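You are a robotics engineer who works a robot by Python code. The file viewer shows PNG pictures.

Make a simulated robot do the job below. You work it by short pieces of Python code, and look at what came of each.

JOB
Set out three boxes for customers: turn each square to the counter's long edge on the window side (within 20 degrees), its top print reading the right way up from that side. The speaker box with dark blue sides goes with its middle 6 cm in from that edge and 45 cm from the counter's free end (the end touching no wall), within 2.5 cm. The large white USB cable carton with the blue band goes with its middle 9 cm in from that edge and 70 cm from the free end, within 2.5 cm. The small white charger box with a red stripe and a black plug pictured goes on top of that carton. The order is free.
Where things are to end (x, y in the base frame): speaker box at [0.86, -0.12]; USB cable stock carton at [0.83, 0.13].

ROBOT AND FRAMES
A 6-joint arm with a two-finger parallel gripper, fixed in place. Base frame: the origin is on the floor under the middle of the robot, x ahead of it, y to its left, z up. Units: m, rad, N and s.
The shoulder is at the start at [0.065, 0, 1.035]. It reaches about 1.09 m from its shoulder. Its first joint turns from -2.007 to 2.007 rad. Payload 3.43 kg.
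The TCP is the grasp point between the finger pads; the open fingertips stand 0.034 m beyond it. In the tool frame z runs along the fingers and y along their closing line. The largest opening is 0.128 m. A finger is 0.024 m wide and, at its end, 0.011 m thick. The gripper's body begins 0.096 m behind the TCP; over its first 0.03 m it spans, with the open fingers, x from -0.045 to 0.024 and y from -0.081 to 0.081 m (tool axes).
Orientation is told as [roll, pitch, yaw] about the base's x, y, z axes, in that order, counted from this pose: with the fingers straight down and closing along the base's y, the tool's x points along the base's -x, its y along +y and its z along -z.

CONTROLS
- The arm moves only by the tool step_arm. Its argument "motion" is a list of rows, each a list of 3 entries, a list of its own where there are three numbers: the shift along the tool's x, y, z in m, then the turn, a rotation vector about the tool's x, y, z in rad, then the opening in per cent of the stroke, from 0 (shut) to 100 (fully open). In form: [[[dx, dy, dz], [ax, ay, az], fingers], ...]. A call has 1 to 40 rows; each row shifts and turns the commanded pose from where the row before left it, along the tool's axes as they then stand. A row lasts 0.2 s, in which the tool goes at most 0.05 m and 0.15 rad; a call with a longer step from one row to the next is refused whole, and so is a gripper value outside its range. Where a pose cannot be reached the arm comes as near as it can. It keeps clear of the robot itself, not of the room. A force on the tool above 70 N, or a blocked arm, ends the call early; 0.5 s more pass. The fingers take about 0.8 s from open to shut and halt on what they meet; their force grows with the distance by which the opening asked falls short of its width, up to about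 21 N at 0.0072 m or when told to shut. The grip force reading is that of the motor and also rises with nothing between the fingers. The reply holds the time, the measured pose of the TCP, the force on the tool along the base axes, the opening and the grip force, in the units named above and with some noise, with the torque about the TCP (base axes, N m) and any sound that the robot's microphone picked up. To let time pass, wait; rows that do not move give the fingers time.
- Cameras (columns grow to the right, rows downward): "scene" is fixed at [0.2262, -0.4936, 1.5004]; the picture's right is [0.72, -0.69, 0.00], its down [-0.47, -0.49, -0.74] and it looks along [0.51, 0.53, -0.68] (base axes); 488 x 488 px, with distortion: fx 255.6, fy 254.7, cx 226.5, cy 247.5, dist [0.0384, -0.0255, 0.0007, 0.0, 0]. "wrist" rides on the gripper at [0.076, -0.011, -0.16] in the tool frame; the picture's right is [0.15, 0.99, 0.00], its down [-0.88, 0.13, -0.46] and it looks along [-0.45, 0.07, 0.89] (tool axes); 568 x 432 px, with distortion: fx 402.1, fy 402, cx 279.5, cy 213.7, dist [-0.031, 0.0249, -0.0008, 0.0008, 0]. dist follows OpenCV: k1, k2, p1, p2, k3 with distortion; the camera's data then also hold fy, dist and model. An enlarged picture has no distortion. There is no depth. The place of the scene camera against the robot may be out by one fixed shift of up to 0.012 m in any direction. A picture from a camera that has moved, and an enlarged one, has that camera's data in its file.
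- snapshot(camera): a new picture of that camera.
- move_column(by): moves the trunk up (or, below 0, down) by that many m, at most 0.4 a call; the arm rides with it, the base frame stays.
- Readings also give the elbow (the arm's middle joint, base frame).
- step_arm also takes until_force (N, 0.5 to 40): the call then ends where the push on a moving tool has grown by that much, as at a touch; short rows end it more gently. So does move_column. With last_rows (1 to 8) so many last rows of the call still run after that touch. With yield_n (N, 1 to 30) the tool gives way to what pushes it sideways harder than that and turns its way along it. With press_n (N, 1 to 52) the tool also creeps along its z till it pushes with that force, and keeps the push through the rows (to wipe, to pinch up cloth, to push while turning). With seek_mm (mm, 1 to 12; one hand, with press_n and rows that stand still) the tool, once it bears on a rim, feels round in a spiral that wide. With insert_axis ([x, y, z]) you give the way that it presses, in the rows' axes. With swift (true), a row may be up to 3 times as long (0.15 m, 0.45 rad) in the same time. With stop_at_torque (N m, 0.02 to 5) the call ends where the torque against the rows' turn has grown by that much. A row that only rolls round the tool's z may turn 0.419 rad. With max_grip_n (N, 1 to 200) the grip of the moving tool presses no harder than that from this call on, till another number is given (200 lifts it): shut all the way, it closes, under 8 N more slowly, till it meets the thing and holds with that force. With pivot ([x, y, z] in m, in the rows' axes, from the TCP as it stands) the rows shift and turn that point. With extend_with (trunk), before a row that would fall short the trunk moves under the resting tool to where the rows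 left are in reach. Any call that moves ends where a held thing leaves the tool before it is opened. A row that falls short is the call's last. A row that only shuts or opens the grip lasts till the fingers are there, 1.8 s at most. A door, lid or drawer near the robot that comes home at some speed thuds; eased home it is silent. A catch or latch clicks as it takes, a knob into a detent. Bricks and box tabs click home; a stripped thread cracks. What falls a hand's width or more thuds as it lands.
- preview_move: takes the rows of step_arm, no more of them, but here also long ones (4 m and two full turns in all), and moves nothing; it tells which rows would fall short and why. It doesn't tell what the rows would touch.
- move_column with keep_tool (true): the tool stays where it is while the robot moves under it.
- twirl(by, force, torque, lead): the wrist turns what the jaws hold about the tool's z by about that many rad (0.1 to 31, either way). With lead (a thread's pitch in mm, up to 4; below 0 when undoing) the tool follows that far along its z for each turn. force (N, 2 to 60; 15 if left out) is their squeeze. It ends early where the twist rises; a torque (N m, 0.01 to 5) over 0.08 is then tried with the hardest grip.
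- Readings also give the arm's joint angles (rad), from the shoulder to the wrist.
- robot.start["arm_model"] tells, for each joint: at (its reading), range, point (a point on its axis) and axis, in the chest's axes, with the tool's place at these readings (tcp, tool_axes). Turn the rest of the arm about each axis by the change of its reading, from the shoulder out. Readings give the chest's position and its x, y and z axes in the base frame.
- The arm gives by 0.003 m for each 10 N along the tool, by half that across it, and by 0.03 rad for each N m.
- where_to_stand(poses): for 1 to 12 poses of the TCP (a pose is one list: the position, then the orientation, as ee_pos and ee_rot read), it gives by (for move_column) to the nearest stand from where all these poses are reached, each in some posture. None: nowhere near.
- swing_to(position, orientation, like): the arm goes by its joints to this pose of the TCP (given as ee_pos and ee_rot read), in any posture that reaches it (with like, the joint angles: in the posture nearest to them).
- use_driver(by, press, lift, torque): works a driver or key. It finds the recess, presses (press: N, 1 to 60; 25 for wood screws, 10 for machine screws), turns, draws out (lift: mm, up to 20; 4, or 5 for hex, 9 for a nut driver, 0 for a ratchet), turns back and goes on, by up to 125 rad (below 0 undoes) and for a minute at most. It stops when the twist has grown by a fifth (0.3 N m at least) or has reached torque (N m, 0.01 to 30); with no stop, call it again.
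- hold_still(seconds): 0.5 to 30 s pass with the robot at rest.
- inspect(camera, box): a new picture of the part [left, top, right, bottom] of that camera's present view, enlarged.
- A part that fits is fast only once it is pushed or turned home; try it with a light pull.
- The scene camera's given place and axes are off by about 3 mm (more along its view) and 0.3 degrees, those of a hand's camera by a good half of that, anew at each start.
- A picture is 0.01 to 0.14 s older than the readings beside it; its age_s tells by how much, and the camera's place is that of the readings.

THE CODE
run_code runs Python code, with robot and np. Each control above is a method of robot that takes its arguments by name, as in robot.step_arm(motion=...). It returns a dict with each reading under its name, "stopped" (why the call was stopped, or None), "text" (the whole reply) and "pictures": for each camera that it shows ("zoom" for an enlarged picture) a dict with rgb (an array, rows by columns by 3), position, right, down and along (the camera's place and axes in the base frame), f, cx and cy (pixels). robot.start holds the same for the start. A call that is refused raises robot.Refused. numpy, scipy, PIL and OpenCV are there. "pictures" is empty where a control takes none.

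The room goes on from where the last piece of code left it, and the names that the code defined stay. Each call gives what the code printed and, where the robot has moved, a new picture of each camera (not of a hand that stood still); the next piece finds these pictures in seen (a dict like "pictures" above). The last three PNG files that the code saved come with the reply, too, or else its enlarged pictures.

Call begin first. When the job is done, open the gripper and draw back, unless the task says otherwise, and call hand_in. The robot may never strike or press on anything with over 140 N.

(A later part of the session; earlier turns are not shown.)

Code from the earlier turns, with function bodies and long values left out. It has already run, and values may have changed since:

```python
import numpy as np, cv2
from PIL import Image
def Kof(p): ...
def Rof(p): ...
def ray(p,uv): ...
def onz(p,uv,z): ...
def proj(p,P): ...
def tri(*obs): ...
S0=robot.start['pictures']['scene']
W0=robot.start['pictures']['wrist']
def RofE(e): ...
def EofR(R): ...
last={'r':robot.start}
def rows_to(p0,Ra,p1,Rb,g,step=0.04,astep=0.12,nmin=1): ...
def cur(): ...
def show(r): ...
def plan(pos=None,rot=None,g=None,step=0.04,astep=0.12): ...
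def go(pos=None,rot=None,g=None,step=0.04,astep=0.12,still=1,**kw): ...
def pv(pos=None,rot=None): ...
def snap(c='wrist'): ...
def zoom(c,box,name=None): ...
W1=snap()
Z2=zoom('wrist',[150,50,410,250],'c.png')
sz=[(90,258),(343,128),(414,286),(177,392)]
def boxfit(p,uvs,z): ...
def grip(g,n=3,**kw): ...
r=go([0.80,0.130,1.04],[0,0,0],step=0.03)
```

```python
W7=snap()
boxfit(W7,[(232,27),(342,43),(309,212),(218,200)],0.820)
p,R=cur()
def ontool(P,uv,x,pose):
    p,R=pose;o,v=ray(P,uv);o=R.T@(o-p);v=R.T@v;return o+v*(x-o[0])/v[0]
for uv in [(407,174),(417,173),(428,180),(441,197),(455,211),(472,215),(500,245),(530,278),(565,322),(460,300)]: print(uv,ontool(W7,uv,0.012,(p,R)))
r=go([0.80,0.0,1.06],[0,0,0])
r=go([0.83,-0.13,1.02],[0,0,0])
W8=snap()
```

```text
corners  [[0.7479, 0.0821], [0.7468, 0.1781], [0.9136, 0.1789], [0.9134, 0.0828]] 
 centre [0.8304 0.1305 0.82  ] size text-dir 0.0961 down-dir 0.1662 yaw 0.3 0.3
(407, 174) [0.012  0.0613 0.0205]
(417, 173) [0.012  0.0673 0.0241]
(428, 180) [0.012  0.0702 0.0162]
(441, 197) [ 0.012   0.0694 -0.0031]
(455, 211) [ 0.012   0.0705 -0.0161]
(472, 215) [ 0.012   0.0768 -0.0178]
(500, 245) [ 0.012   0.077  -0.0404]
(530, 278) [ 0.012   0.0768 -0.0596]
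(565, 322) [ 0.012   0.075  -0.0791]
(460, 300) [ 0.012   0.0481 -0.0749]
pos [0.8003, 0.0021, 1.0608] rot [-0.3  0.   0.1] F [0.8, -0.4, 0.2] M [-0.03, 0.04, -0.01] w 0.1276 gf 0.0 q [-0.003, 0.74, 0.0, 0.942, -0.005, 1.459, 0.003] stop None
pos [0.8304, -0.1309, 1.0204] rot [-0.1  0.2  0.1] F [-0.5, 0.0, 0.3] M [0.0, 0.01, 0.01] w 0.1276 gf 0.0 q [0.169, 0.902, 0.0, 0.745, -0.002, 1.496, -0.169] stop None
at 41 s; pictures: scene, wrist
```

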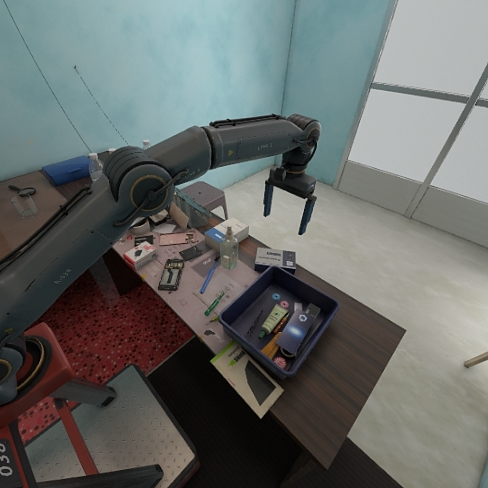

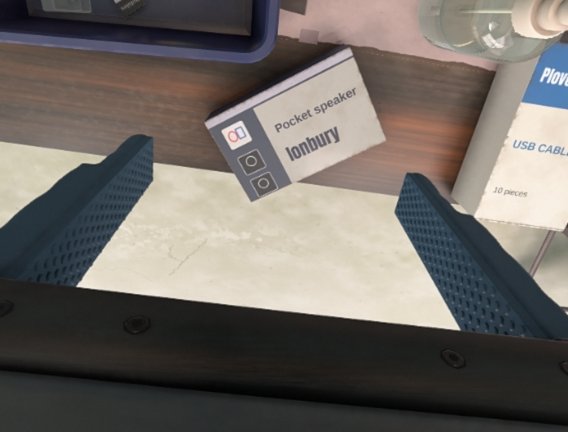

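```python
Z8=zoom('wrist',[190,10,410,210],'a.png')
pv([0.845,-0.10,1.0],[0,0,125])
r=go([0.845,-0.10,1.0],[0,0,125])
W9=snap()
r=go([0.835,-0.115,0.91],[0,0,125],step=0.02)
W10=snap()
Image.fromarray(W9['rgb']).save('b.png')
```

```text
every row is in reach
pos [0.8452, -0.1001, 0.9976] rot [ -0.1   0.1 125.2] F [0.1, -0.9, -0.5] M [0.0, 0.01, -0.02] w 0.1276 gf 0.0 q [0.127, 0.937, 0.0, 0.733, 0.0, 1.468, -2.313] stop None
pos [0.8337, -0.1157, 0.9114] rot [ -0.1  -0.1 125.1] F [-0.4, -0.6, -0.8] M [-0.02, -0.02, 0.0] w 0.1276 gf 0.1 q [0.15, 0.942, 0.0, 0.93, 0.002, 1.267, -2.334] stop None
at 46 s; pictures: scene, wrist, a.png, b.png
```

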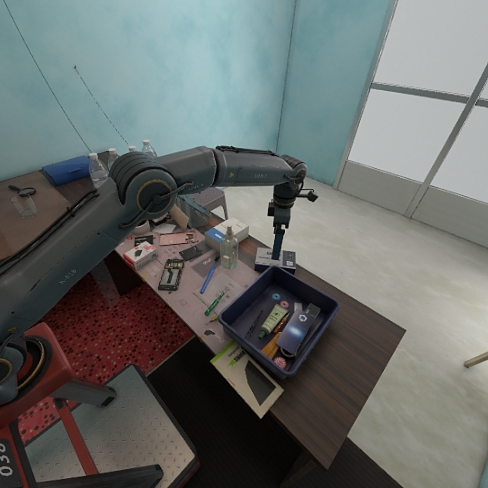

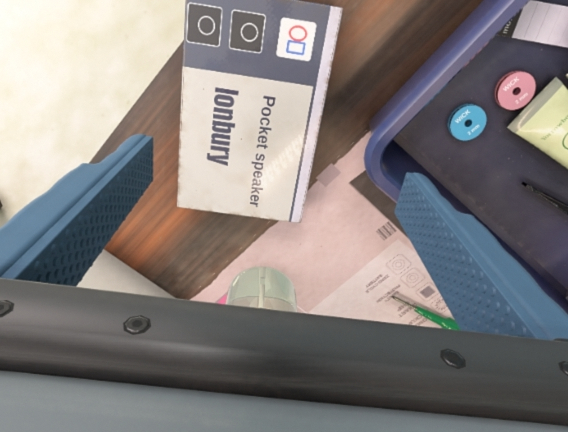

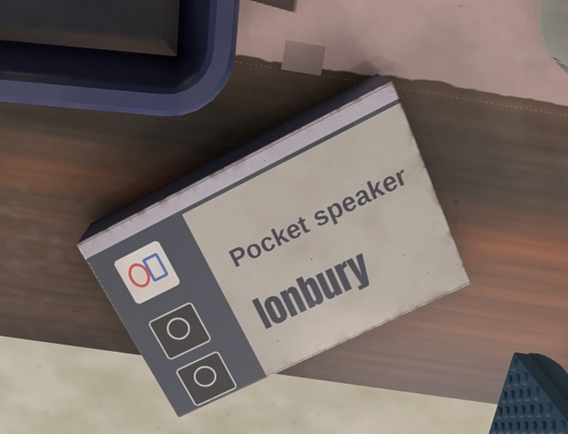

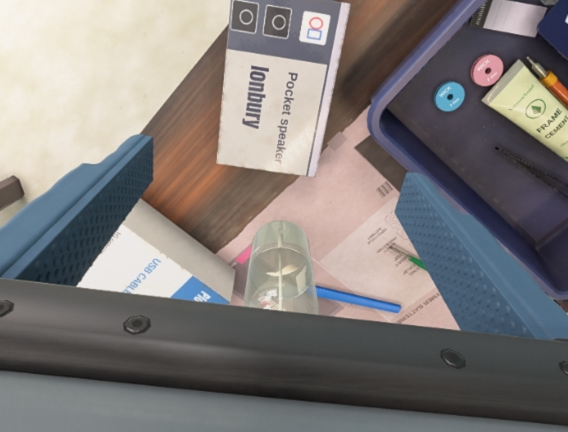

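```python
s8=[(78,245),(393,82),(470,284),(179,417)]
print(tri((Z8,s8[1]),(W10,(302,222)),(W9,(315,177)),(Z2,sz[1])))
print(tri((Z8,s8[2]),(W10,(177,207)),(W9,(217,164)),(Z2,sz[2])))
print(tri((Z8,s8[0]),(W10,(342,8)),(W9,(352,3)),(Z2,sz[0])))
print('tape',tri((Z8,(304,57)),(W10,(329,176)),(W9,(337,141))))
print('bottom',tri((Z8,(381,74)),(W1,(122,72))))
Z10=zoom('wrist',[280,60,460,220],'a.png')
for z in (0.825,0.835,0.845):
    print(z)
    print(' W10',np.round([onz(W10,uv,z)[:2] for uv in [(420,70),(385,112),(371,133),(364,155),(369,175),(385,195)]],4).tolist())
    print(' W9 ',np.round([onz(W9,uv,z)[:2] for uv in [(420,42),(385,83),(372,103),(367,120),(371,136),(385,155)]],4).tolist())
    print(' Z8 ',np.round([onz(Z8,uv,z)[:2] for uv in [(20,104),(150,115),(185,113),(215,97),(233,70),(238,10)]],4).tolist())
```

```text
(array([ 0.7748, -0.0752,  0.7966]), [0.0009, 0.0002, 0.0014, 0.0006])
(array([ 0.8522, -0.0218,  0.8   ]), [0.0014, 0.0011, 0.0016, 0.0011])
(array([ 0.8612, -0.1976,  0.7991]), [0.0009, 0.0015, 0.0006, 0.0002])
tape (array([ 0.7735, -0.1091,  0.7588]), [0.0017, 0.0008, 0.0009])
bottom (array([ 0.7747, -0.0765,  0.7653]), [0.0002, 0.0002])
0.825
 W10 [[0.8079, -0.2033], [0.8038, -0.1736], [0.8, -0.1592], [0.7923, -0.1468], [0.7796, -0.14], [0.761, -0.138]]
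 W9  [[0.8058, -0.2132], [0.8017, -0.1751], [0.7972, -0.1575], [0.7895, -0.1455], [0.7767, -0.1389], [0.7551, -0.1363]]
 Z8  [[0.8027, -0.22], [0.7992, -0.1705], [0.7965, -0.1573], [0.7891, -0.1467], [0.7787, -0.1413], [0.7585, -0.1424]]
0.835
 W10 [[0.8112, -0.2019], [0.8072, -0.1735], [0.8036, -0.1597], [0.7963, -0.1477], [0.7841, -0.1413], [0.7662, -0.1394]]
 W9  [[0.8086, -0.2115], [0.8046, -0.1745], [0.8002, -0.1575], [0.7928, -0.1458], [0.7804, -0.1394], [0.7594, -0.1369]]
 Z8  [[0.8013, -0.2178], [0.798, -0.1697], [0.7953, -0.1569], [0.7881, -0.1466], [0.7781, -0.1413], [0.7584, -0.1424]]
0.845
 W10 [[0.8145, -0.2006], [0.8107, -0.1733], [0.8072, -0.1601], [0.8002, -0.1487], [0.7885, -0.1425], [0.7714, -0.1407]]
 W9  [[0.8114, -0.2097], [0.8075, -0.1739], [0.8033, -0.1574], [0.7961, -0.1461], [0.784, -0.1399], [0.7637, -0.1374]]
 Z8  [[0.8, -0.2156], [0.7967, -0.1689], [0.7942, -0.1564], [0.7872, -0.1464], [0.7774, -0.1413], [0.7583, -0.1424]]
at 46 s; pictures: a.png
```

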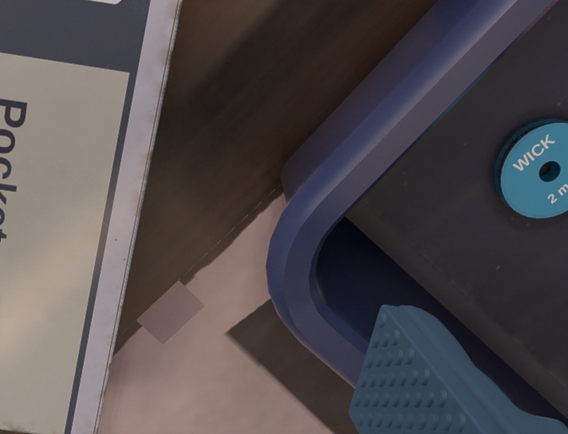

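```python
cS=np.array([0.8564,-0.1093]);nS=np.array([-0.817,-0.577]);tS=np.array([-0.577,0.817])
gp=cS-0.001*nS+0.002*tS
print(gp)
r=grip(86,2)
r=go([*gp,0.90],[0,0,125.2],step=0.015)
r=go([*gp,0.868],[0,0,125.2],step=0.01,still=2)
W11=snap()
```

```text
[ 0.8561 -0.1071]
pos [0.8339, -0.1157, 0.9116] rot [ -0.1   0.  124.7] F [0.4, -0.2, -0.3] M [0.01, -0.02, 0.01] w 0.1146 gf 0.1 q [0.15, 0.942, 0.0, 0.929, 0.002, 1.269, -2.327] stop None
pos [0.8558, -0.1072, 0.8995] rot [  0.1   0.  125.2] F [-0.6, 0.0, -0.9] M [0.03, 0.03, 0.02] w 0.1094 gf 0.0 q [0.134, 1.03, 0.0, 0.794, 0.0, 1.318, -2.32] stop None
pos [0.8575, -0.1062, 0.8685] rot [ -0.1   0.  125.2] F [0.2, -0.4, -0.4] M [0.01, -0.01, 0.03] w 0.1094 gf 0.2 q [0.134, 1.056, 0.0, 0.819, 0.002, 1.267, -2.32] stop None
at 50 s; pictures: scene, wrist
```

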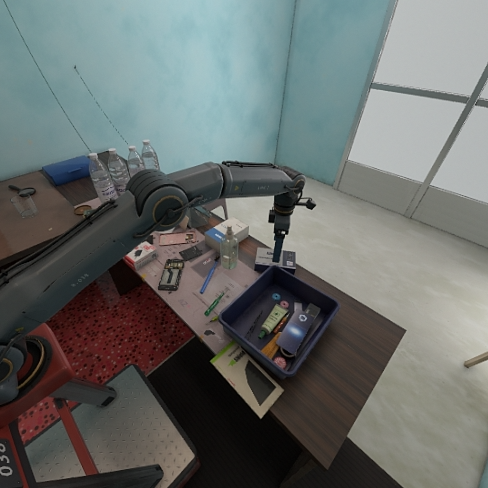

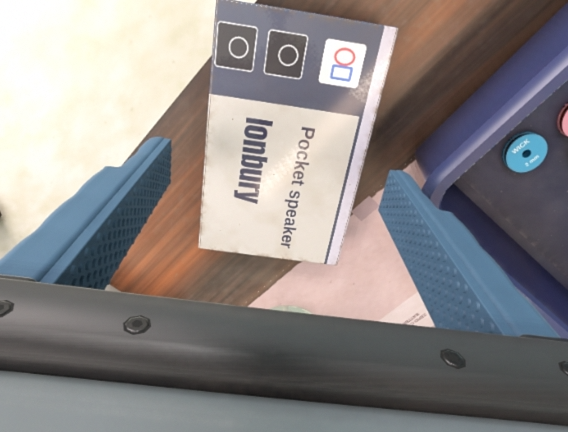

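```python
p,R=cur()
for uv in [(217,0),(398,28),(336,265),(198,248)]: print(R.T@(onz(W11,uv,0.799)-p))
for uv in [(430,140),(418,157),(425,180),(421,195)]: print('rim',R.T@(onz(W11,uv,0.822)-p))
for uv in [(171,139),(171,180),(389,170),(380,208),(401,170),(160,137)]: print('finger',R.T@(onz(W11,uv,p[2]-0.034)-p))
```

```text
[ 0.0743 -0.0441  0.0695]
[0.0752 0.0495 0.0695]
[-0.0738  0.0486  0.0695]
[-0.074  -0.0453  0.0695]
rim [0.0257 0.0748 0.0464]
rim [0.0157 0.0714 0.0464]
rim [0.0035 0.0792 0.0464]
rim [-0.0056  0.0798  0.0464]
finger [ 0.0105 -0.0568  0.0341]
finger [-0.0114 -0.0562  0.0341]
finger [0.0104 0.0537 0.0339]
finger [-0.0113  0.0547  0.0339]
finger [0.0114 0.0598 0.0339]
finger [ 0.0107 -0.0622  0.0341]
at 50 s; pictures: none, as the robot has not moved
```

```python
r=robot.step_arm(motion=[[[0,0,0.008],[0,0,0],86]]*8+[[[0,0,0],[0,0,0],86]],until_force=3);last['r']=r;show(r)
Zg=zoom('scene',[235,205,325,295],'a.png')
```

```text
pos [0.8563, -0.105, 0.8031] rot [ -0.1   0.  125.2] F [-0.2, -0.7, 0.2] M [0.03, 0.03, 0.01] w 0.1094 gf 0.0 q [0.133, 1.122, 0.0, 0.85, 0.002, 1.169, -2.318] stop None
at 53 s; pictures: scene, wrist, a.png
```

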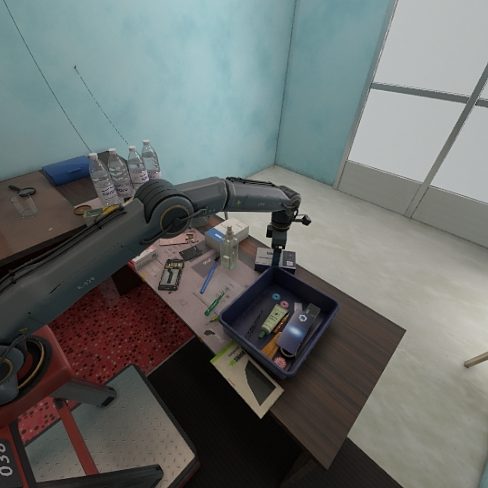

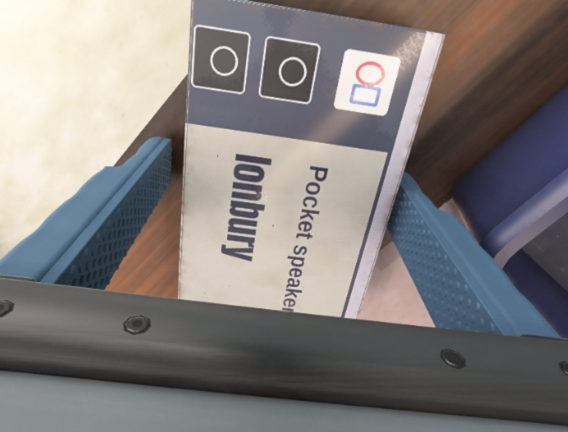

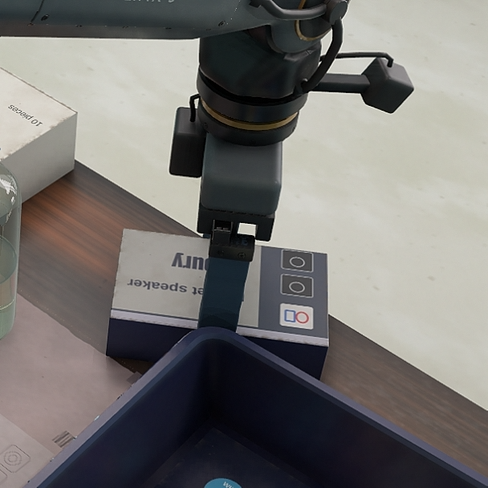

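```python
r=grip(0,4,max_grip_n=18)
p,R=cur();pickS=p.copy()
r=go(p+[0.002,0.001,0.02],None,step=0.005,still=4)
W12=snap()
Zg=zoom('scene',[235,205,325,295],'a.png')
```

```text
pos [0.8568, -0.1057, 0.8039] rot [  0.1   0.  125.2] F [-0.1, 0.4, -0.2] M [-0.08, -0.18, -0.02] w 0.0938 gf 15.9 q [0.133, 1.121, 0.0, 0.848, 0.002, 1.171, -2.318] stop None
pos [0.857, -0.1051, 0.8244] rot [  0.1  -0.1 125.2] F [0.9, 0.0, -2.2] M [-0.03, -0.01, 0.01] w 0.0938 gf 16.1 q [0.133, 1.101, 0.0, 0.838, 0.002, 1.203, -2.318] stop None
at 57 s; pictures: scene, wrist, a.png
```

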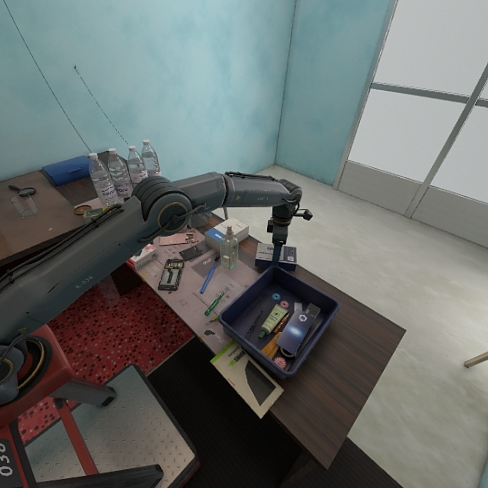

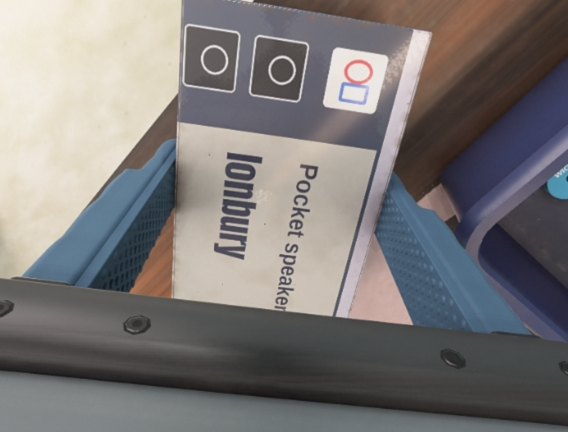

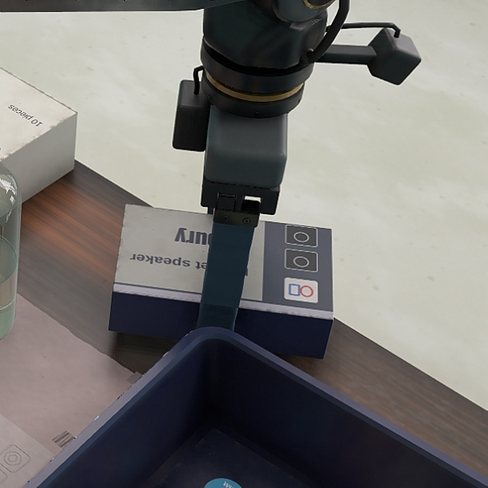

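```python
r=go([0.866,-0.106,0.826],[0,0,125],step=0.005)
r=go([0.866,-0.114,0.826],[0,0,90],astep=0.06)
r=go([0.861,-0.119,0.822],[0,0,90],step=0.004,still=2)
Zg=zoom('scene',[235,205,325,295],'a.png')
```

```text
pos [0.8659, -0.1059, 0.8251] rot [  0.1  -0.1 125.2] F [-0.4, -0.9, -2.5] M [-0.02, -0.02, 0.04] w 0.0938 gf 16.2 q [0.131, 1.134, 0.0, 0.77, 0.002, 1.237, -2.316] stop None
pos [0.8685, -0.1144, 0.8266] rot [-0.2  0.1 90.2] F [0.9, 0.5, -1.1] M [0.0, 0.01, -0.01] w 0.0938 gf 15.9 q [0.141, 1.141, 0.0, 0.754, 0.002, 1.244, -1.714] stop None
pos [0.8602, -0.1193, 0.8229] rot [ 0.   0.  89.6] F [0.3, -0.2, -2.3] M [-0.01, 0.01, -0.01] w 0.0938 gf 15.8 q [0.148, 1.115, 0.0, 0.813, 0.002, 1.21, -1.712] stop None
at 61 s; pictures: scene, wrist, a.png
```

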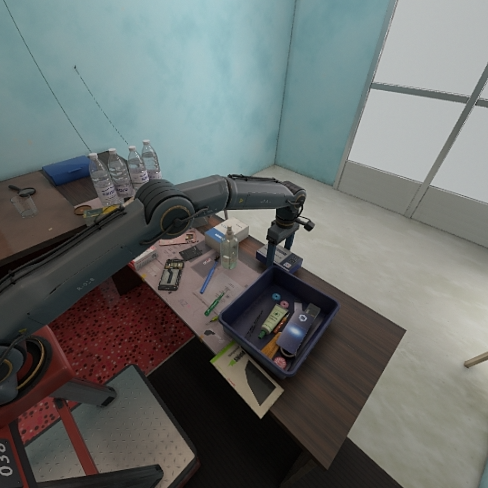

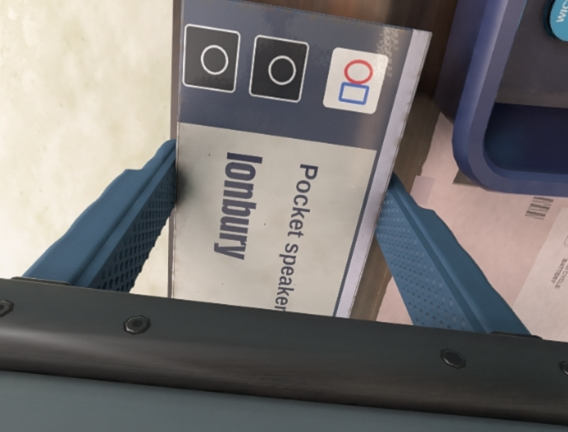

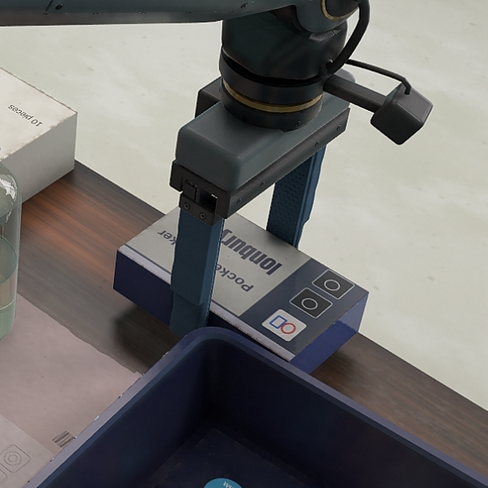

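```python
r=go([0.8605,-0.119,0.799],[0,0,90],step=0.003,until_force=4)
r=robot.hold_still(seconds=0.6);last['r']=r;show(r)
if r['ee_pos'][2]<0.807:
    if r['wrist_force'][2]<-1.0:
        r=robot.step_arm(motion=[[[0,0,0.001],[0,0,0],0]]+[[[0,0,0],[0,0,0],0]]*3);last['r']=r;show(r)
    r=grip(86,4)
    p,R=cur()
    r=go(p+[0,0,0.07],None,step=0.01)
    r=go([0.84,-0.115,1.02],None,step=0.03)
```

```text
pos [0.8591, -0.1183, 0.805] rot [-0.1 -0.1 90.1] F [-0.5, 2.4, -1.4] M [-0.03, 0.01, -0.02] w 0.0938 gf 16.3 q [0.148, 1.136, 0.0, 0.82, 0.002, 1.185, -1.723] stop stopped in row 8: the force on the tool changed by as much as was asked; the commanded pose now lies on the row's line, as far along as the tool got
pos [0.8591, -0.1184, 0.805] rot [-0.1  0.  90. ] F [1.0, 0.4, -1.8] M [0.03, -0.02, -0.01] w 0.0938 gf 16.3 q [0.148, 1.134, 0.0, 0.82, 0.002, 1.185, -1.723] stop None
pos [0.8591, -0.1184, 0.805] rot [-0.1  0.  90. ] F [-0.2, 0.7, -0.2] M [-0.14, -0.13, 0.05] w 0.0938 gf 16.0 q [0.148, 1.136, 0.0, 0.819, 0.002, 1.187, -1.721] stop None
pos [0.859, -0.1179, 0.8034] rot [-0.2 -0.1 90.3] F [-0.2, -0.2, 0.1] M [0.0, 0.01, 0.0] w 0.1097 gf 0.0 q [0.148, 1.138, 0.0, 0.819, 0.002, 1.185, -1.723] stop None
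pos [0.8591, -0.1174, 0.8729] rot [-0.2 -0.1 90.3] F [0.1, -0.2, 0.6] M [0.04, 0.03, 0.0] w 0.1097 gf 0.1 q [0.148, 1.07, 0.0, 0.782, 0.002, 1.288, -1.723] stop None
pos [0.8387, -0.1145, 1.0199] rot [-0.2 -0.1 90.3] F [0.0, -0.7, -0.2] M [0.01, 0.0, -0.01] w 0.1097 gf 0.0 q [0.147, 0.93, 0.0, 0.698, 0.002, 1.513, -1.721] stop None
at 69 s; pictures: scene, wrist
```

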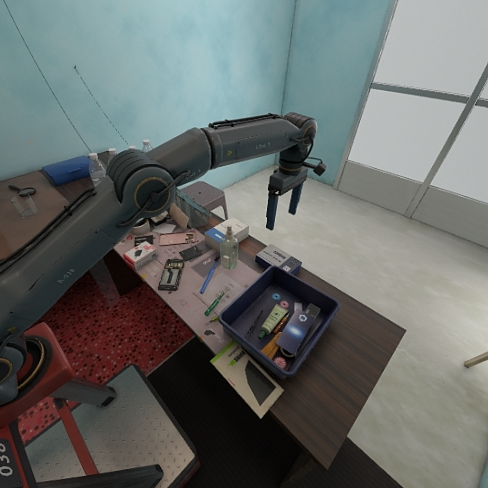

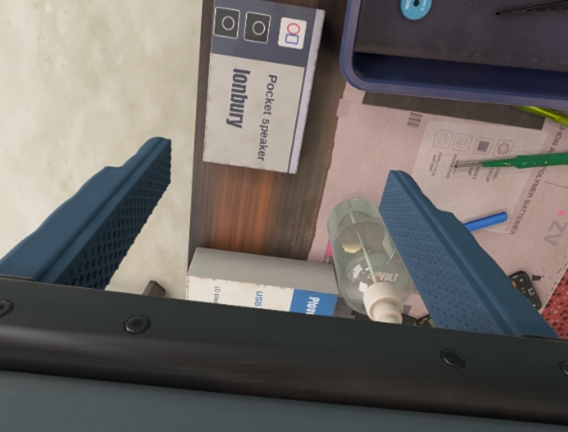

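```python
W13=snap()
print(onz(W13,(203,161),0.799),onz(W13,(297,174),0.799),onz(W13,(325,10),0.799))
r=go([0.76,-0.10,1.07],[0,0,90],g=100)
r=go([0.53,0.28,1.05],[0,0,120])
pv([0.53,0.28,1.0],[0,0,183])
r=go([0.53,0.28,1.0],[0,0,183])
W14=snap()
```

```text
[ 0.9067 -0.0459  0.799 ] [ 0.8121 -0.0462  0.799 ] [ 0.8137 -0.1958  0.799 ]
pos [0.7618, -0.1009, 1.0687] rot [-0.2  0.3 89.7] F [0.4, 0.7, -1.0] M [0.02, 0.0, 0.0] w 0.1276 gf 0.1 q [0.141, 0.635, 0.0, 1.101, -0.005, 1.403, -1.705] stop None
pos [0.5304, 0.2818, 1.0573] rot [ -0.1  -0.2 119.8] F [1.2, 0.6, 1.2] M [0.0, 0.02, 0.0] w 0.1276 gf 0.1 q [-0.543, 0.243, 0.0, 1.724, 0.003, 1.175, -1.55] stop None
every row is in reach
pos [0.5309, 0.2791, 0.9981] rot [  -0.1   -0.2 -176.6] F [0.8, -0.3, -0.3] M [-0.03, 0.02, 0.0] w 0.1276 gf 0.1 q [-0.539, 0.29, 0.0, 1.81, 0.002, 1.044, -2.66] stop None
at 76 s; pictures: scene, wrist
```

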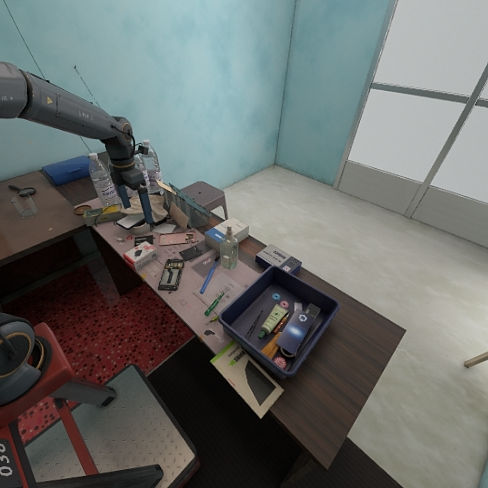

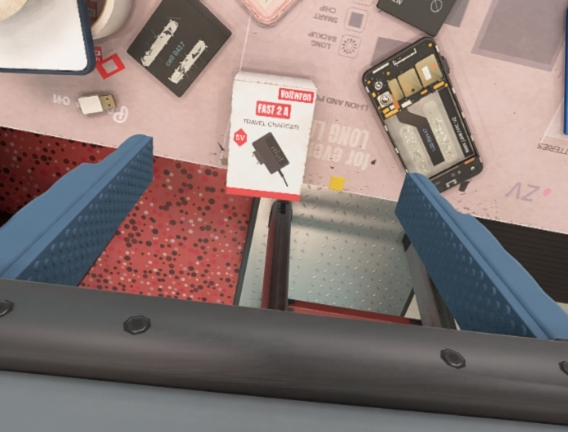

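```python
Z14=zoom('wrist',[180,55,370,215],'a.png')
Zs3=zoom('scene',[112,228,172,288],'b.png')
```

```text
at 76 s; pictures: a.png, b.png
```

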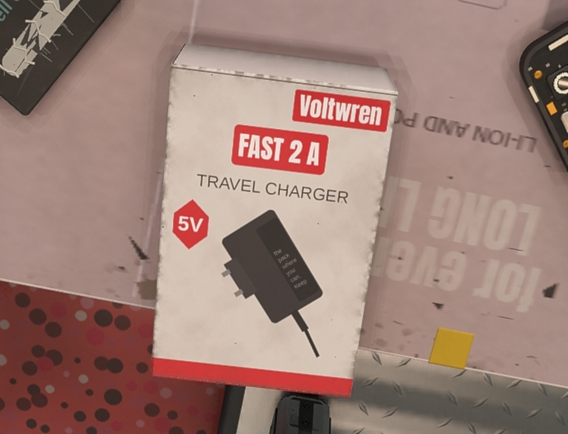

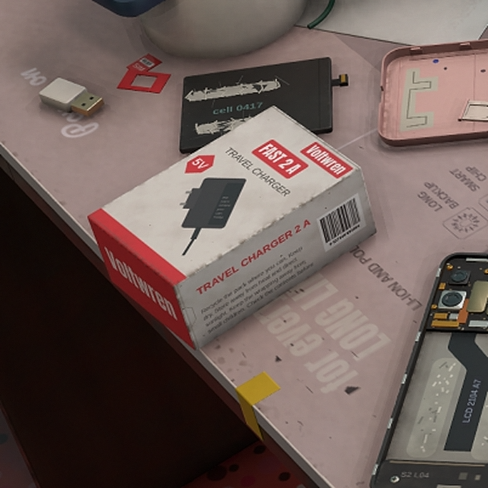

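```python
cc=[(171,66),(398,94),(351,396),(153,376)]
for a,b,w in zip(cc,[(275,106),(360,166),(175,287),(87,215)],[(243,238),(178,234),(174,139),(248,142)]):
    print(tri((Z14,a),(W0,w)),tri((Z14,a),(Zs3,b)))
cC=boxfit(Z14,cc,0.802)
print('battery',onz(Z14,(25,116),0.765),onz(Z14,(118,0),0.765),'phone',onz(Z14,(520,62),0.768))
r=go([cC[0],cC[1],0.95],[0,0,184],g=78,step=0.025)
r=go([cC[0],cC[1],0.865],[0,0,184],step=0.015,still=2)
W15=snap()
```

```text
(array([0.5463, 0.3209, 0.8056]), [0.0011, 0.0011]) (array([0.5455, 0.3223, 0.7953]), [0.001, 0.001])
(array([0.5523, 0.25  , 0.8045]), [0.0008, 0.0008]) (array([0.5515, 0.2498, 0.7974]), [0.0002, 0.0002])
(array([0.4464, 0.2415, 0.8036]), [0.0002, 0.0002]) (array([0.4433, 0.24  , 0.796 ]), [0.0005, 0.0005])
(array([0.4393, 0.3128, 0.8025]), [0.0004, 0.0004]) (array([0.4368, 0.3125, 0.797 ]), [0.0003, 0.0003])
corners  [[0.5458, 0.3222], [0.552, 0.2505], [0.4456, 0.2411], [0.439, 0.3124]] 
 centre [0.4956 0.2816 0.802 ] size text-dir 0.0718 down-dir 0.1070 yaw -174.9 -174.9
battery [0.5121 0.373  0.765 ] [0.5569 0.3458 0.765 ] phone [0.5655 0.2079 0.768 ]
pos [0.4957, 0.2819, 0.9501] rot [   0.2   -0.1 -176.4] F [-0.7, -0.8, -0.9] M [0.03, -0.01, -0.01] w 0.0995 gf 0.2 q [-0.581, 0.284, 0.0, 1.948, -0.003, 0.913, -2.623] stop None
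pos [0.4946, 0.2817, 0.8657] rot [  -0.1    0.2 -175.8] F [-1.0, 0.3, 0.9] M [0.04, 0.04, -0.02] w 0.0995 gf 0.1 q [-0.579, 0.407, 0.0, 2.014, 0.0, 0.717, -2.634] stop None
at 79 s; pictures: scene, wrist
```

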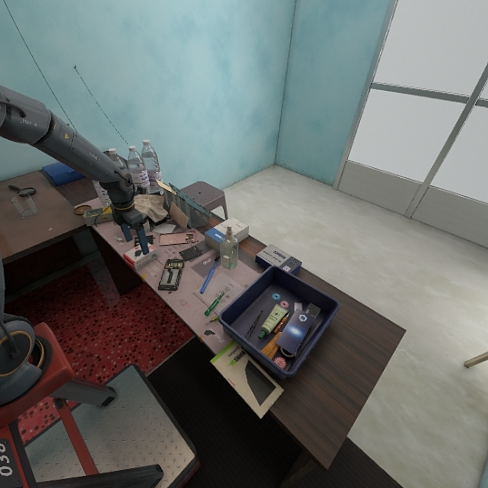

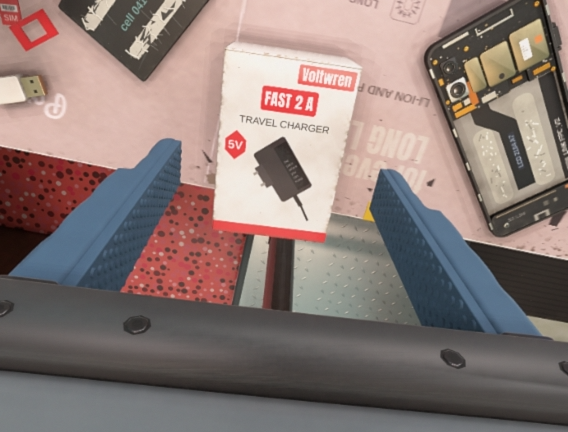

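```python
boxfit(W15,[(225,49),(361,68),(325,242),(213,230)],0.802)
r=go([0.4955,0.2815,0.805],[0,0,185],step=0.008,until_force=3)
```

```text
corners  [[0.5457, 0.3222], [0.5521, 0.2511], [0.4458, 0.2411], [0.4387, 0.3125]] 
 centre [0.4956 0.2817 0.802 ] size text-dir 0.0716 down-dir 0.1071 yaw -174.6 -174.7
pos [0.4946, 0.2822, 0.8044] rot [  -0.1    0.2 -175.3] F [0.3, -0.2, -0.5] M [0.02, -0.01, 0.0] w 0.0995 gf 0.1 q [-0.579, 0.517, 0.0, 2.028, 0.0, 0.593, -2.644] stop None
at 81 s; pictures: scene, wrist
```

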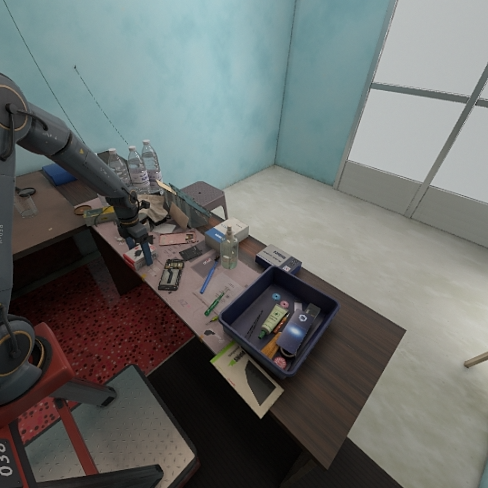

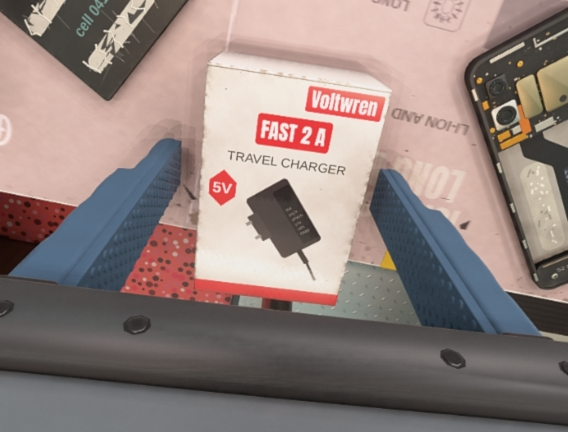

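```python
r=grip(0,4,max_grip_n=13)
p,R=cur();pickC=p.copy()
r=go(p+[0,0,0.03],None,step=0.008,still=3)
r=go([0.51,0.27,1.02],None,step=0.025,still=2)
```

```text
pos [0.4941, 0.282, 0.8042] rot [   0.2   -0.2 -175.2] F [-0.2, -0.3, 1.2] M [0.02, -0.01, -0.02] w 0.0709 gf 11.4 q [-0.581, 0.52, 0.0, 2.023, -0.005, 0.604, -2.641] stop None
pos [0.4934, 0.2808, 0.8347] rot [   0.2   -0.2 -175.2] F [-0.4, -0.3, -1.0] M [0.01, -0.03, -0.01] w 0.0709 gf 11.7 q [-0.581, 0.464, 0.0, 2.016, -0.003, 0.667, -2.641] stop None
pos [0.5123, 0.2684, 1.0202] rot [   0.2   -0.2 -175.2] F [0.4, -0.3, -0.5] M [-0.02, 0.02, -0.02] w 0.0709 gf 11.8 q [-0.541, 0.227, 0.0, 1.838, -0.003, 1.084, -2.683] stop None
at 87 s; pictures: scene, wrist
```

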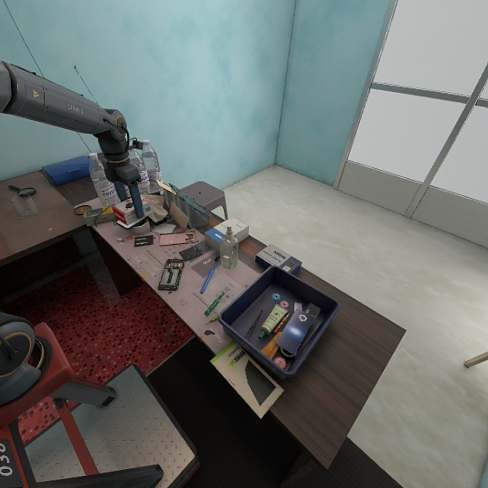

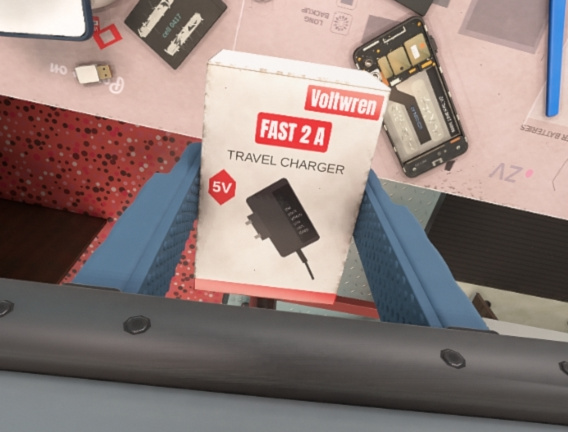

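```python
r=go([0.56,0.21,1.03],[0,0,92],astep=0.1,still=0)
r=go([0.62,0.16,1.03],[0,0,0],astep=0.1)
r=go([0.83,0.131,1.02],[0,0,0],step=0.025)
r=go([0.83,0.131,0.92],[0,0,0],step=0.02,still=2)
W16=snap()
Zg=zoom('scene',[180,160,290,270],'a.png')
```

```text
pos [0.5605, 0.212, 1.0292] rot [-0.1 -0.1 92.3] F [0.0, 0.1, -0.4] M [0.0, 0.0, 0.03] w 0.0709 gf 11.5 q [-0.403, 0.25, 0.0, 1.787, 0.0, 1.101, -1.206] stop None
pos [0.6191, 0.1592, 1.0301] rot [ 0.2  0.1 -0.1] F [0.4, 0.8, -2.0] M [-0.02, 0.01, 0.01] w 0.0709 gf 11.8 q [-0.278, 0.337, 0.0, 1.662, 0.007, 1.143, 0.274] stop None
pos [0.8316, 0.1312, 1.0199] rot [0.1 0.  0.1] F [-0.2, 0.3, -0.6] M [-0.02, -0.01, 0.0] w 0.0709 gf 11.2 q [-0.169, 0.908, 0.0, 0.735, 0.0, 1.497, 0.169] stop None
pos [0.8298, 0.1311, 0.9195] rot [0.1 0.  0.1] F [-1.2, -0.6, -1.4] M [-0.04, 0.02, 0.02] w 0.0709 gf 11.3 q [-0.169, 0.93, 0.0, 0.937, 0.0, 1.274, 0.169] stop None
at 99 s; pictures: scene, wrist, a.png
```

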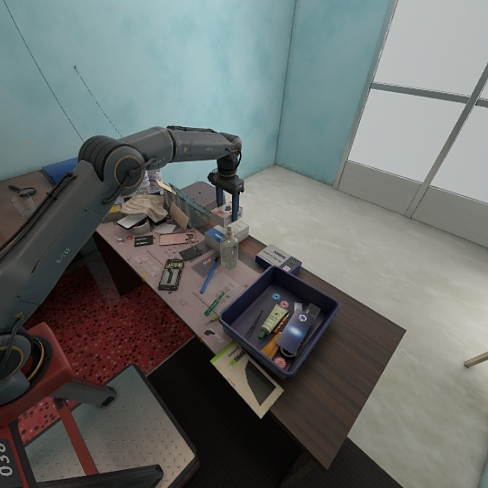

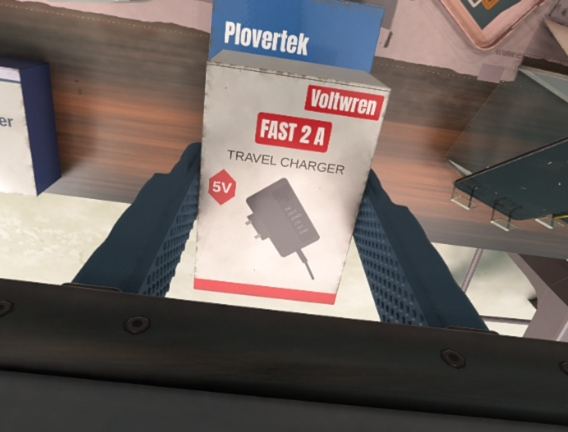

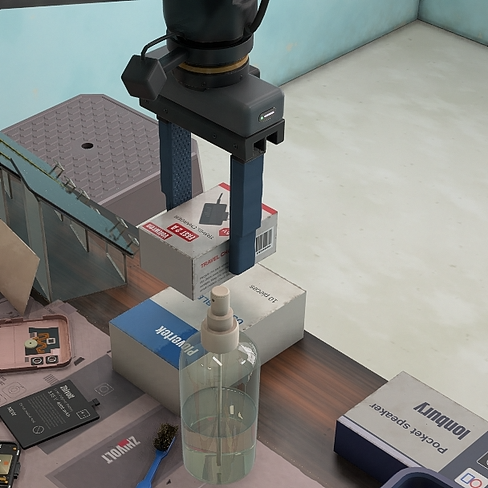

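```python
r=go([0.831,0.1305,0.880],[0,0,0],step=0.01,until_force=4)
r=go([0.831,0.1305,0.856],[0,0,0],step=0.003,until_force=3)
r=robot.hold_still(seconds=0.6);last['r']=r;show(r)
Zg=zoom('scene',[195,195,265,265],'a.png')
```

```text
pos [0.8295, 0.1298, 0.8802] rot [0.1 0.  0.1] F [0.0, -0.3, -0.8] M [-0.01, 0.0, 0.0] w 0.0709 gf 11.5 q [-0.169, 0.962, 0.0, 0.974, 0.0, 1.206, 0.169] stop None
pos [0.8304, 0.1305, 0.8638] rot [0.1 0.  0.1] F [-0.5, 0.6, -0.8] M [0.01, 0.02, 0.02] w 0.0709 gf 11.7 q [-0.168, 0.979, 0.0, 0.976, 0.0, 1.185, 0.168] stop stopped in row 8: the force on the tool changed by as much as was asked; the commanded pose now lies on the row's line, as far along as the tool got
pos [0.8297, 0.1307, 0.864] rot [ 0.1 -0.1  0.1] F [-0.5, -0.5, 0.1] M [0.01, -0.05, 0.0] w 0.0709 gf 11.7 q [-0.169, 0.976, 0.0, 0.981, 0.0, 1.182, 0.169] stop None
at 104 s; pictures: scene, wrist, a.png
```

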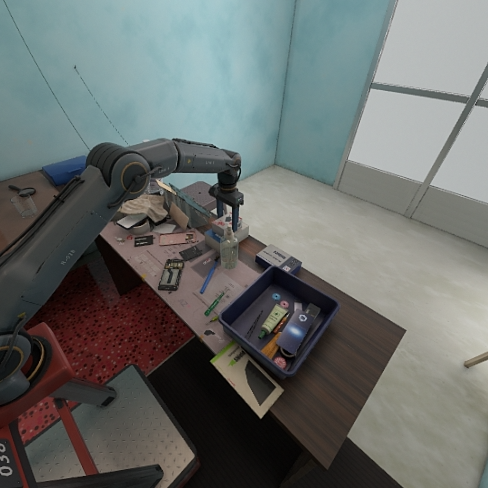

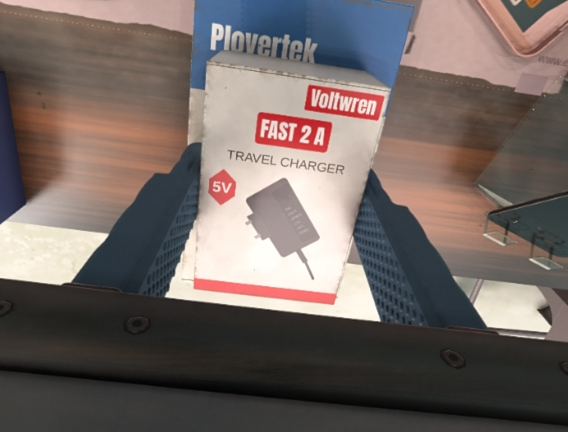

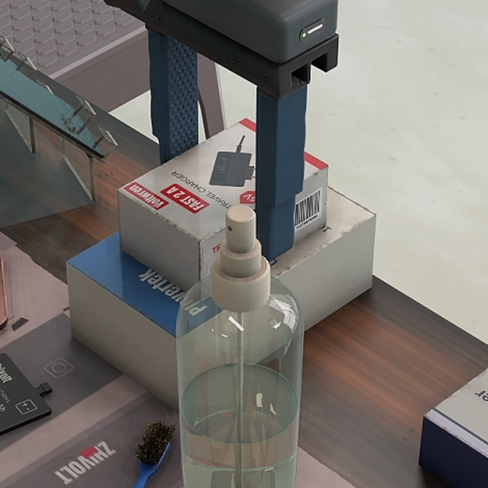

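```python
r=robot.step_arm(motion=[[[0,0,0.0006],[0,0,0],0]]+[[[0,0,0],[0,0,0],0]]*2);last['r']=r
r=grip(85,4)
p,R=cur()
r=go(p+[0,0,0.07],None,step=0.012)
r=go([0.80,0.13,1.06],[0,0,0],g=100,step=0.03,still=2)
W17=snap();Z17=zoom('wrist',[170,10,400,220],'a.png')
r=go([0.80,-0.12,1.06],[0,0,0],step=0.03,still=2)
W18=snap();Z18=zoom('wrist',[170,10,400,220],'b.png')
```

```text
pos [0.831, 0.1304, 0.8636] rot [-0.1  0.1 -0.5] F [-0.2, 0.9, 0.7] M [0.01, -0.01, -0.04] w 0.1085 gf 0.1 q [-0.169, 0.984, 0.0, 0.97, -0.002, 1.19, 0.176] stop None
pos [0.8305, 0.1301, 0.9336] rot [-0.1  0.  -0.5] F [0.4, 0.2, -0.3] M [0.0, 0.03, -0.01] w 0.1085 gf 0.0 q [-0.169, 0.927, 0.0, 0.904, -0.002, 1.311, 0.176] stop None
pos [0.8001, 0.1299, 1.0588] rot [-0.2 -0.1  0.2] F [-0.4, 0.3, -0.2] M [-0.05, 0.01, -0.02] w 0.1277 gf 0.1 q [-0.176, 0.778, 0.0, 0.876, -0.002, 1.485, 0.175] stop None
pos [0.7997, -0.1193, 1.0625] rot [-0.1 -0.1  0.2] F [0.1, -0.8, 0.0] M [0.02, 0.03, 0.02] w 0.1277 gf 0.0 q [0.161, 0.77, 0.0, 0.887, 0.0, 1.484, -0.164] stop None
at 111 s; pictures: scene, wrist, a.png, b.png
```

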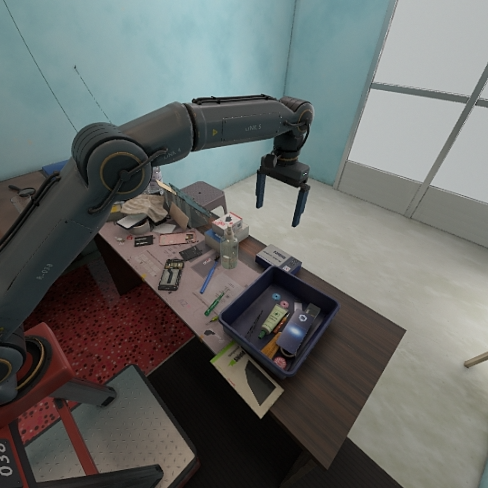

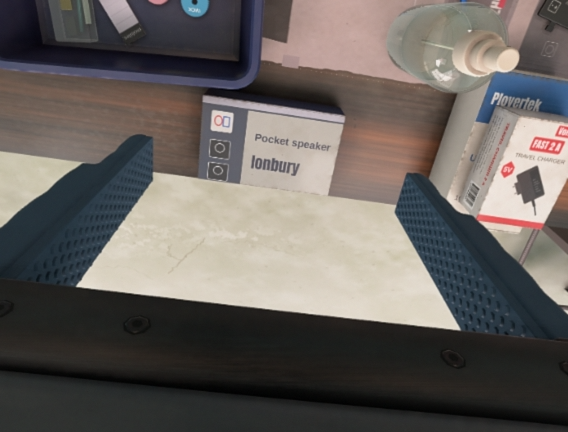

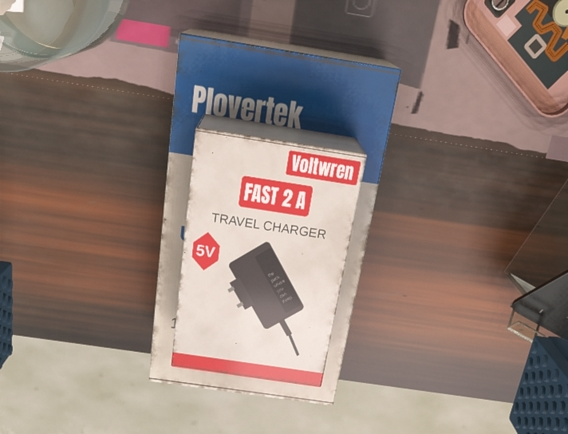

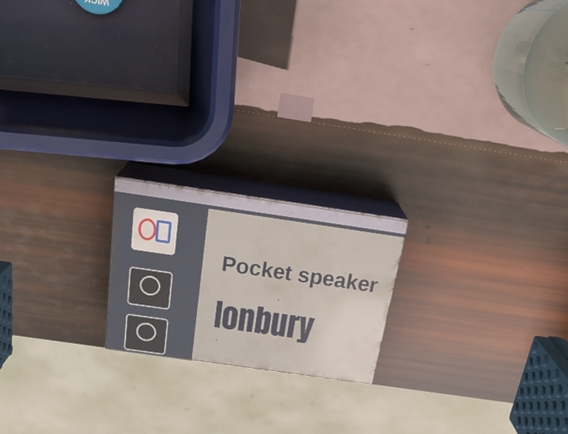

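```python
print('carton');boxfit(Z17,[(181,34),(400,68),(333,404),(149,379)],0.820)
print('charger');boxfit(Z17,[(196,129),(366,154),(321,387),(172,366)],0.861)
print('speaker');boxfit(Z18,[(115,176),(407,220),(372,383),(105,349)],0.799)
print('edge',onz(W18,(20,153),0.76),onz(W18,(370,203),0.76))
r=go([0.62,0.0,1.10],[0,0,0])
r=go([0.40,0.335,1.06],[0,0,0],still=3)
S1=snap('scene')
a=cv2.resize(S0['rgb'][130:440,60:420],None,fx=2,fy=2,interpolation=cv2.INTER_CUBIC);b=cv2.resize(S1['rgb'][130:440,60:420],None,fx=2,fy=2,interpolation=cv2.INTER_CUBIC)
Image.fromarray(np.hstack([a,b])).save('a.png')
d=np.abs(cv2.GaussianBlur(a,(0,0),1.5).astype(int)-cv2.GaussianBlur(b,(0,0),1.5)).max(2)
Image.fromarray(np.clip(d*4,0,255).astype(np.uint8)).save('b.png')
zoom('scene',[190,200,310,320],'c.png');
```

```text
carton
corners  [[0.746, 0.0814], [0.7452, 0.1792], [0.9135, 0.18], [0.9136, 0.0809]] 
 centre [0.8296 0.1304 0.82  ] size text-dir 0.0985 down-dir 0.1680 yaw 0.3 0.1
charger
corners  [[0.7784, 0.095], [0.7777, 0.1663], [0.8862, 0.1665], [0.8859, 0.0951]] 
 centre [0.832  0.1307 0.861 ] size text-dir 0.0714 down-dir 0.1080 yaw 0.2 0.1
speaker
corners  [[0.8149, -0.1961], [0.8147, -0.0472], [0.907, -0.0463], [0.9088, -0.1957]] 
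 centre [ 0.8614 -0.1213  0.799 ] size text-dir 0.1492 down-dir 0.0931 yaw 0.4 0.4
edge [ 0.9243 -0.4171  0.76  ] [0.9265 0.0167 0.76  ]
pos [0.6211, 0.0019, 1.1] rot [-0.2  0.1  0.2] F [-0.5, 0.2, 0.3] M [0.01, 0.01, 0.03] w 0.1277 gf 0.1 q [-0.003, 0.246, 0.0, 1.616, -0.002, 1.279, 0.003] stop None
pos [0.4012, 0.3347, 1.0617] rot [ 0.2  0.1 -0.5] F [0.3, 0.6, 0.6] M [-0.01, -0.01, 0.01] w 0.1277 gf 0.0 q [-0.782, 0.082, 0.0, 1.915, 0.002, 1.145, 0.787] stop None
at 116 s; pictures: scene, wrist, a.png, b.png, c.png
```

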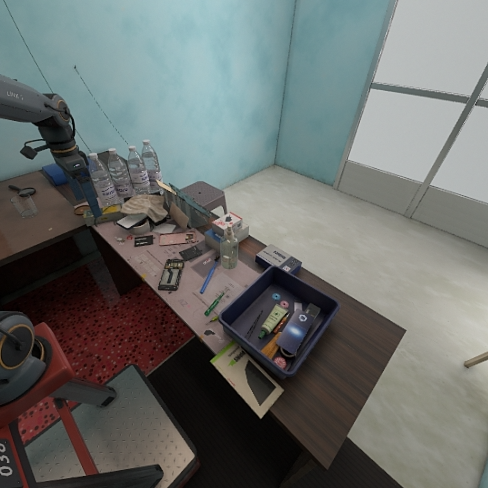

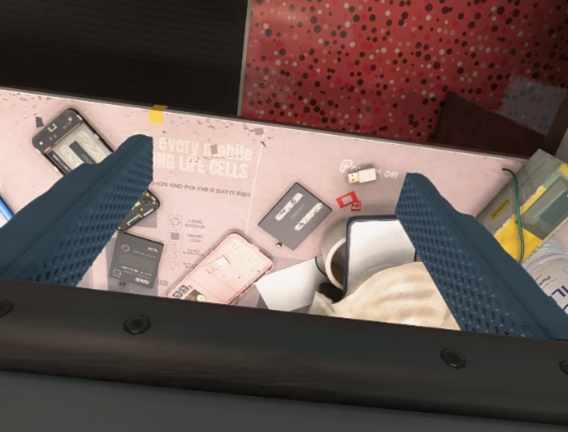

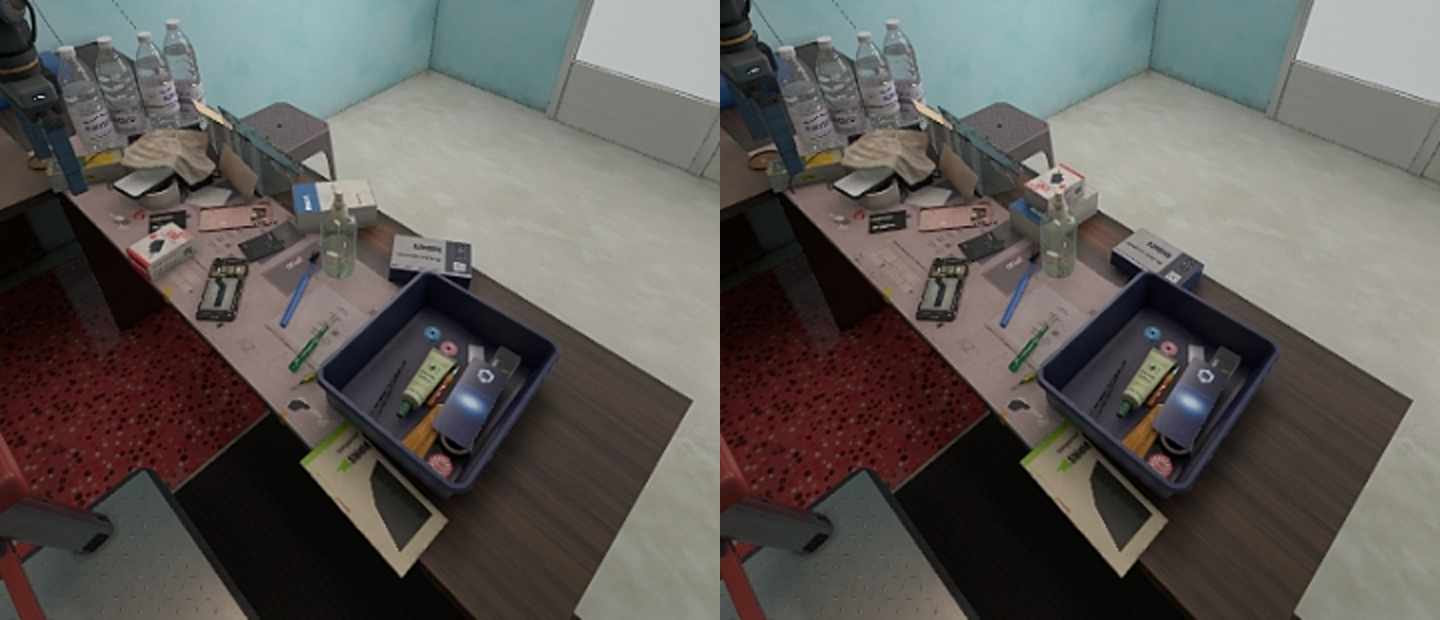

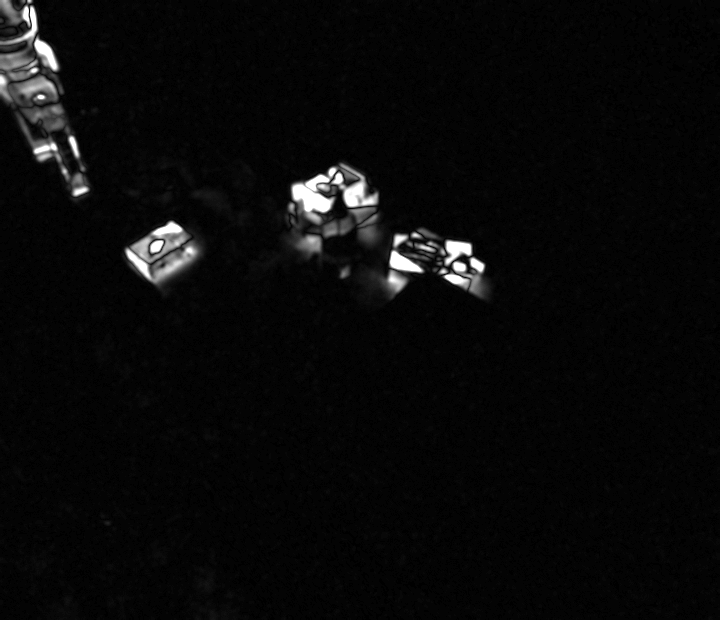

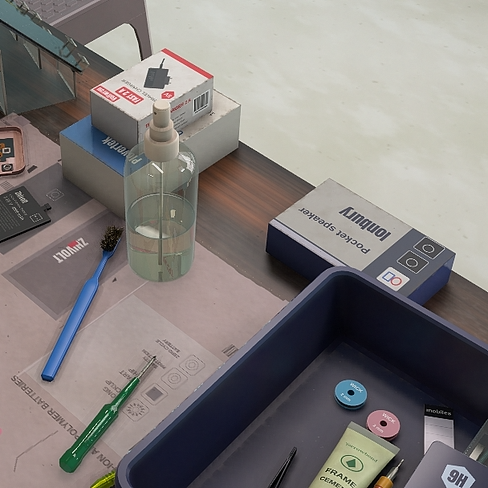

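Request:
hand_in()

```text
Handed in.
```

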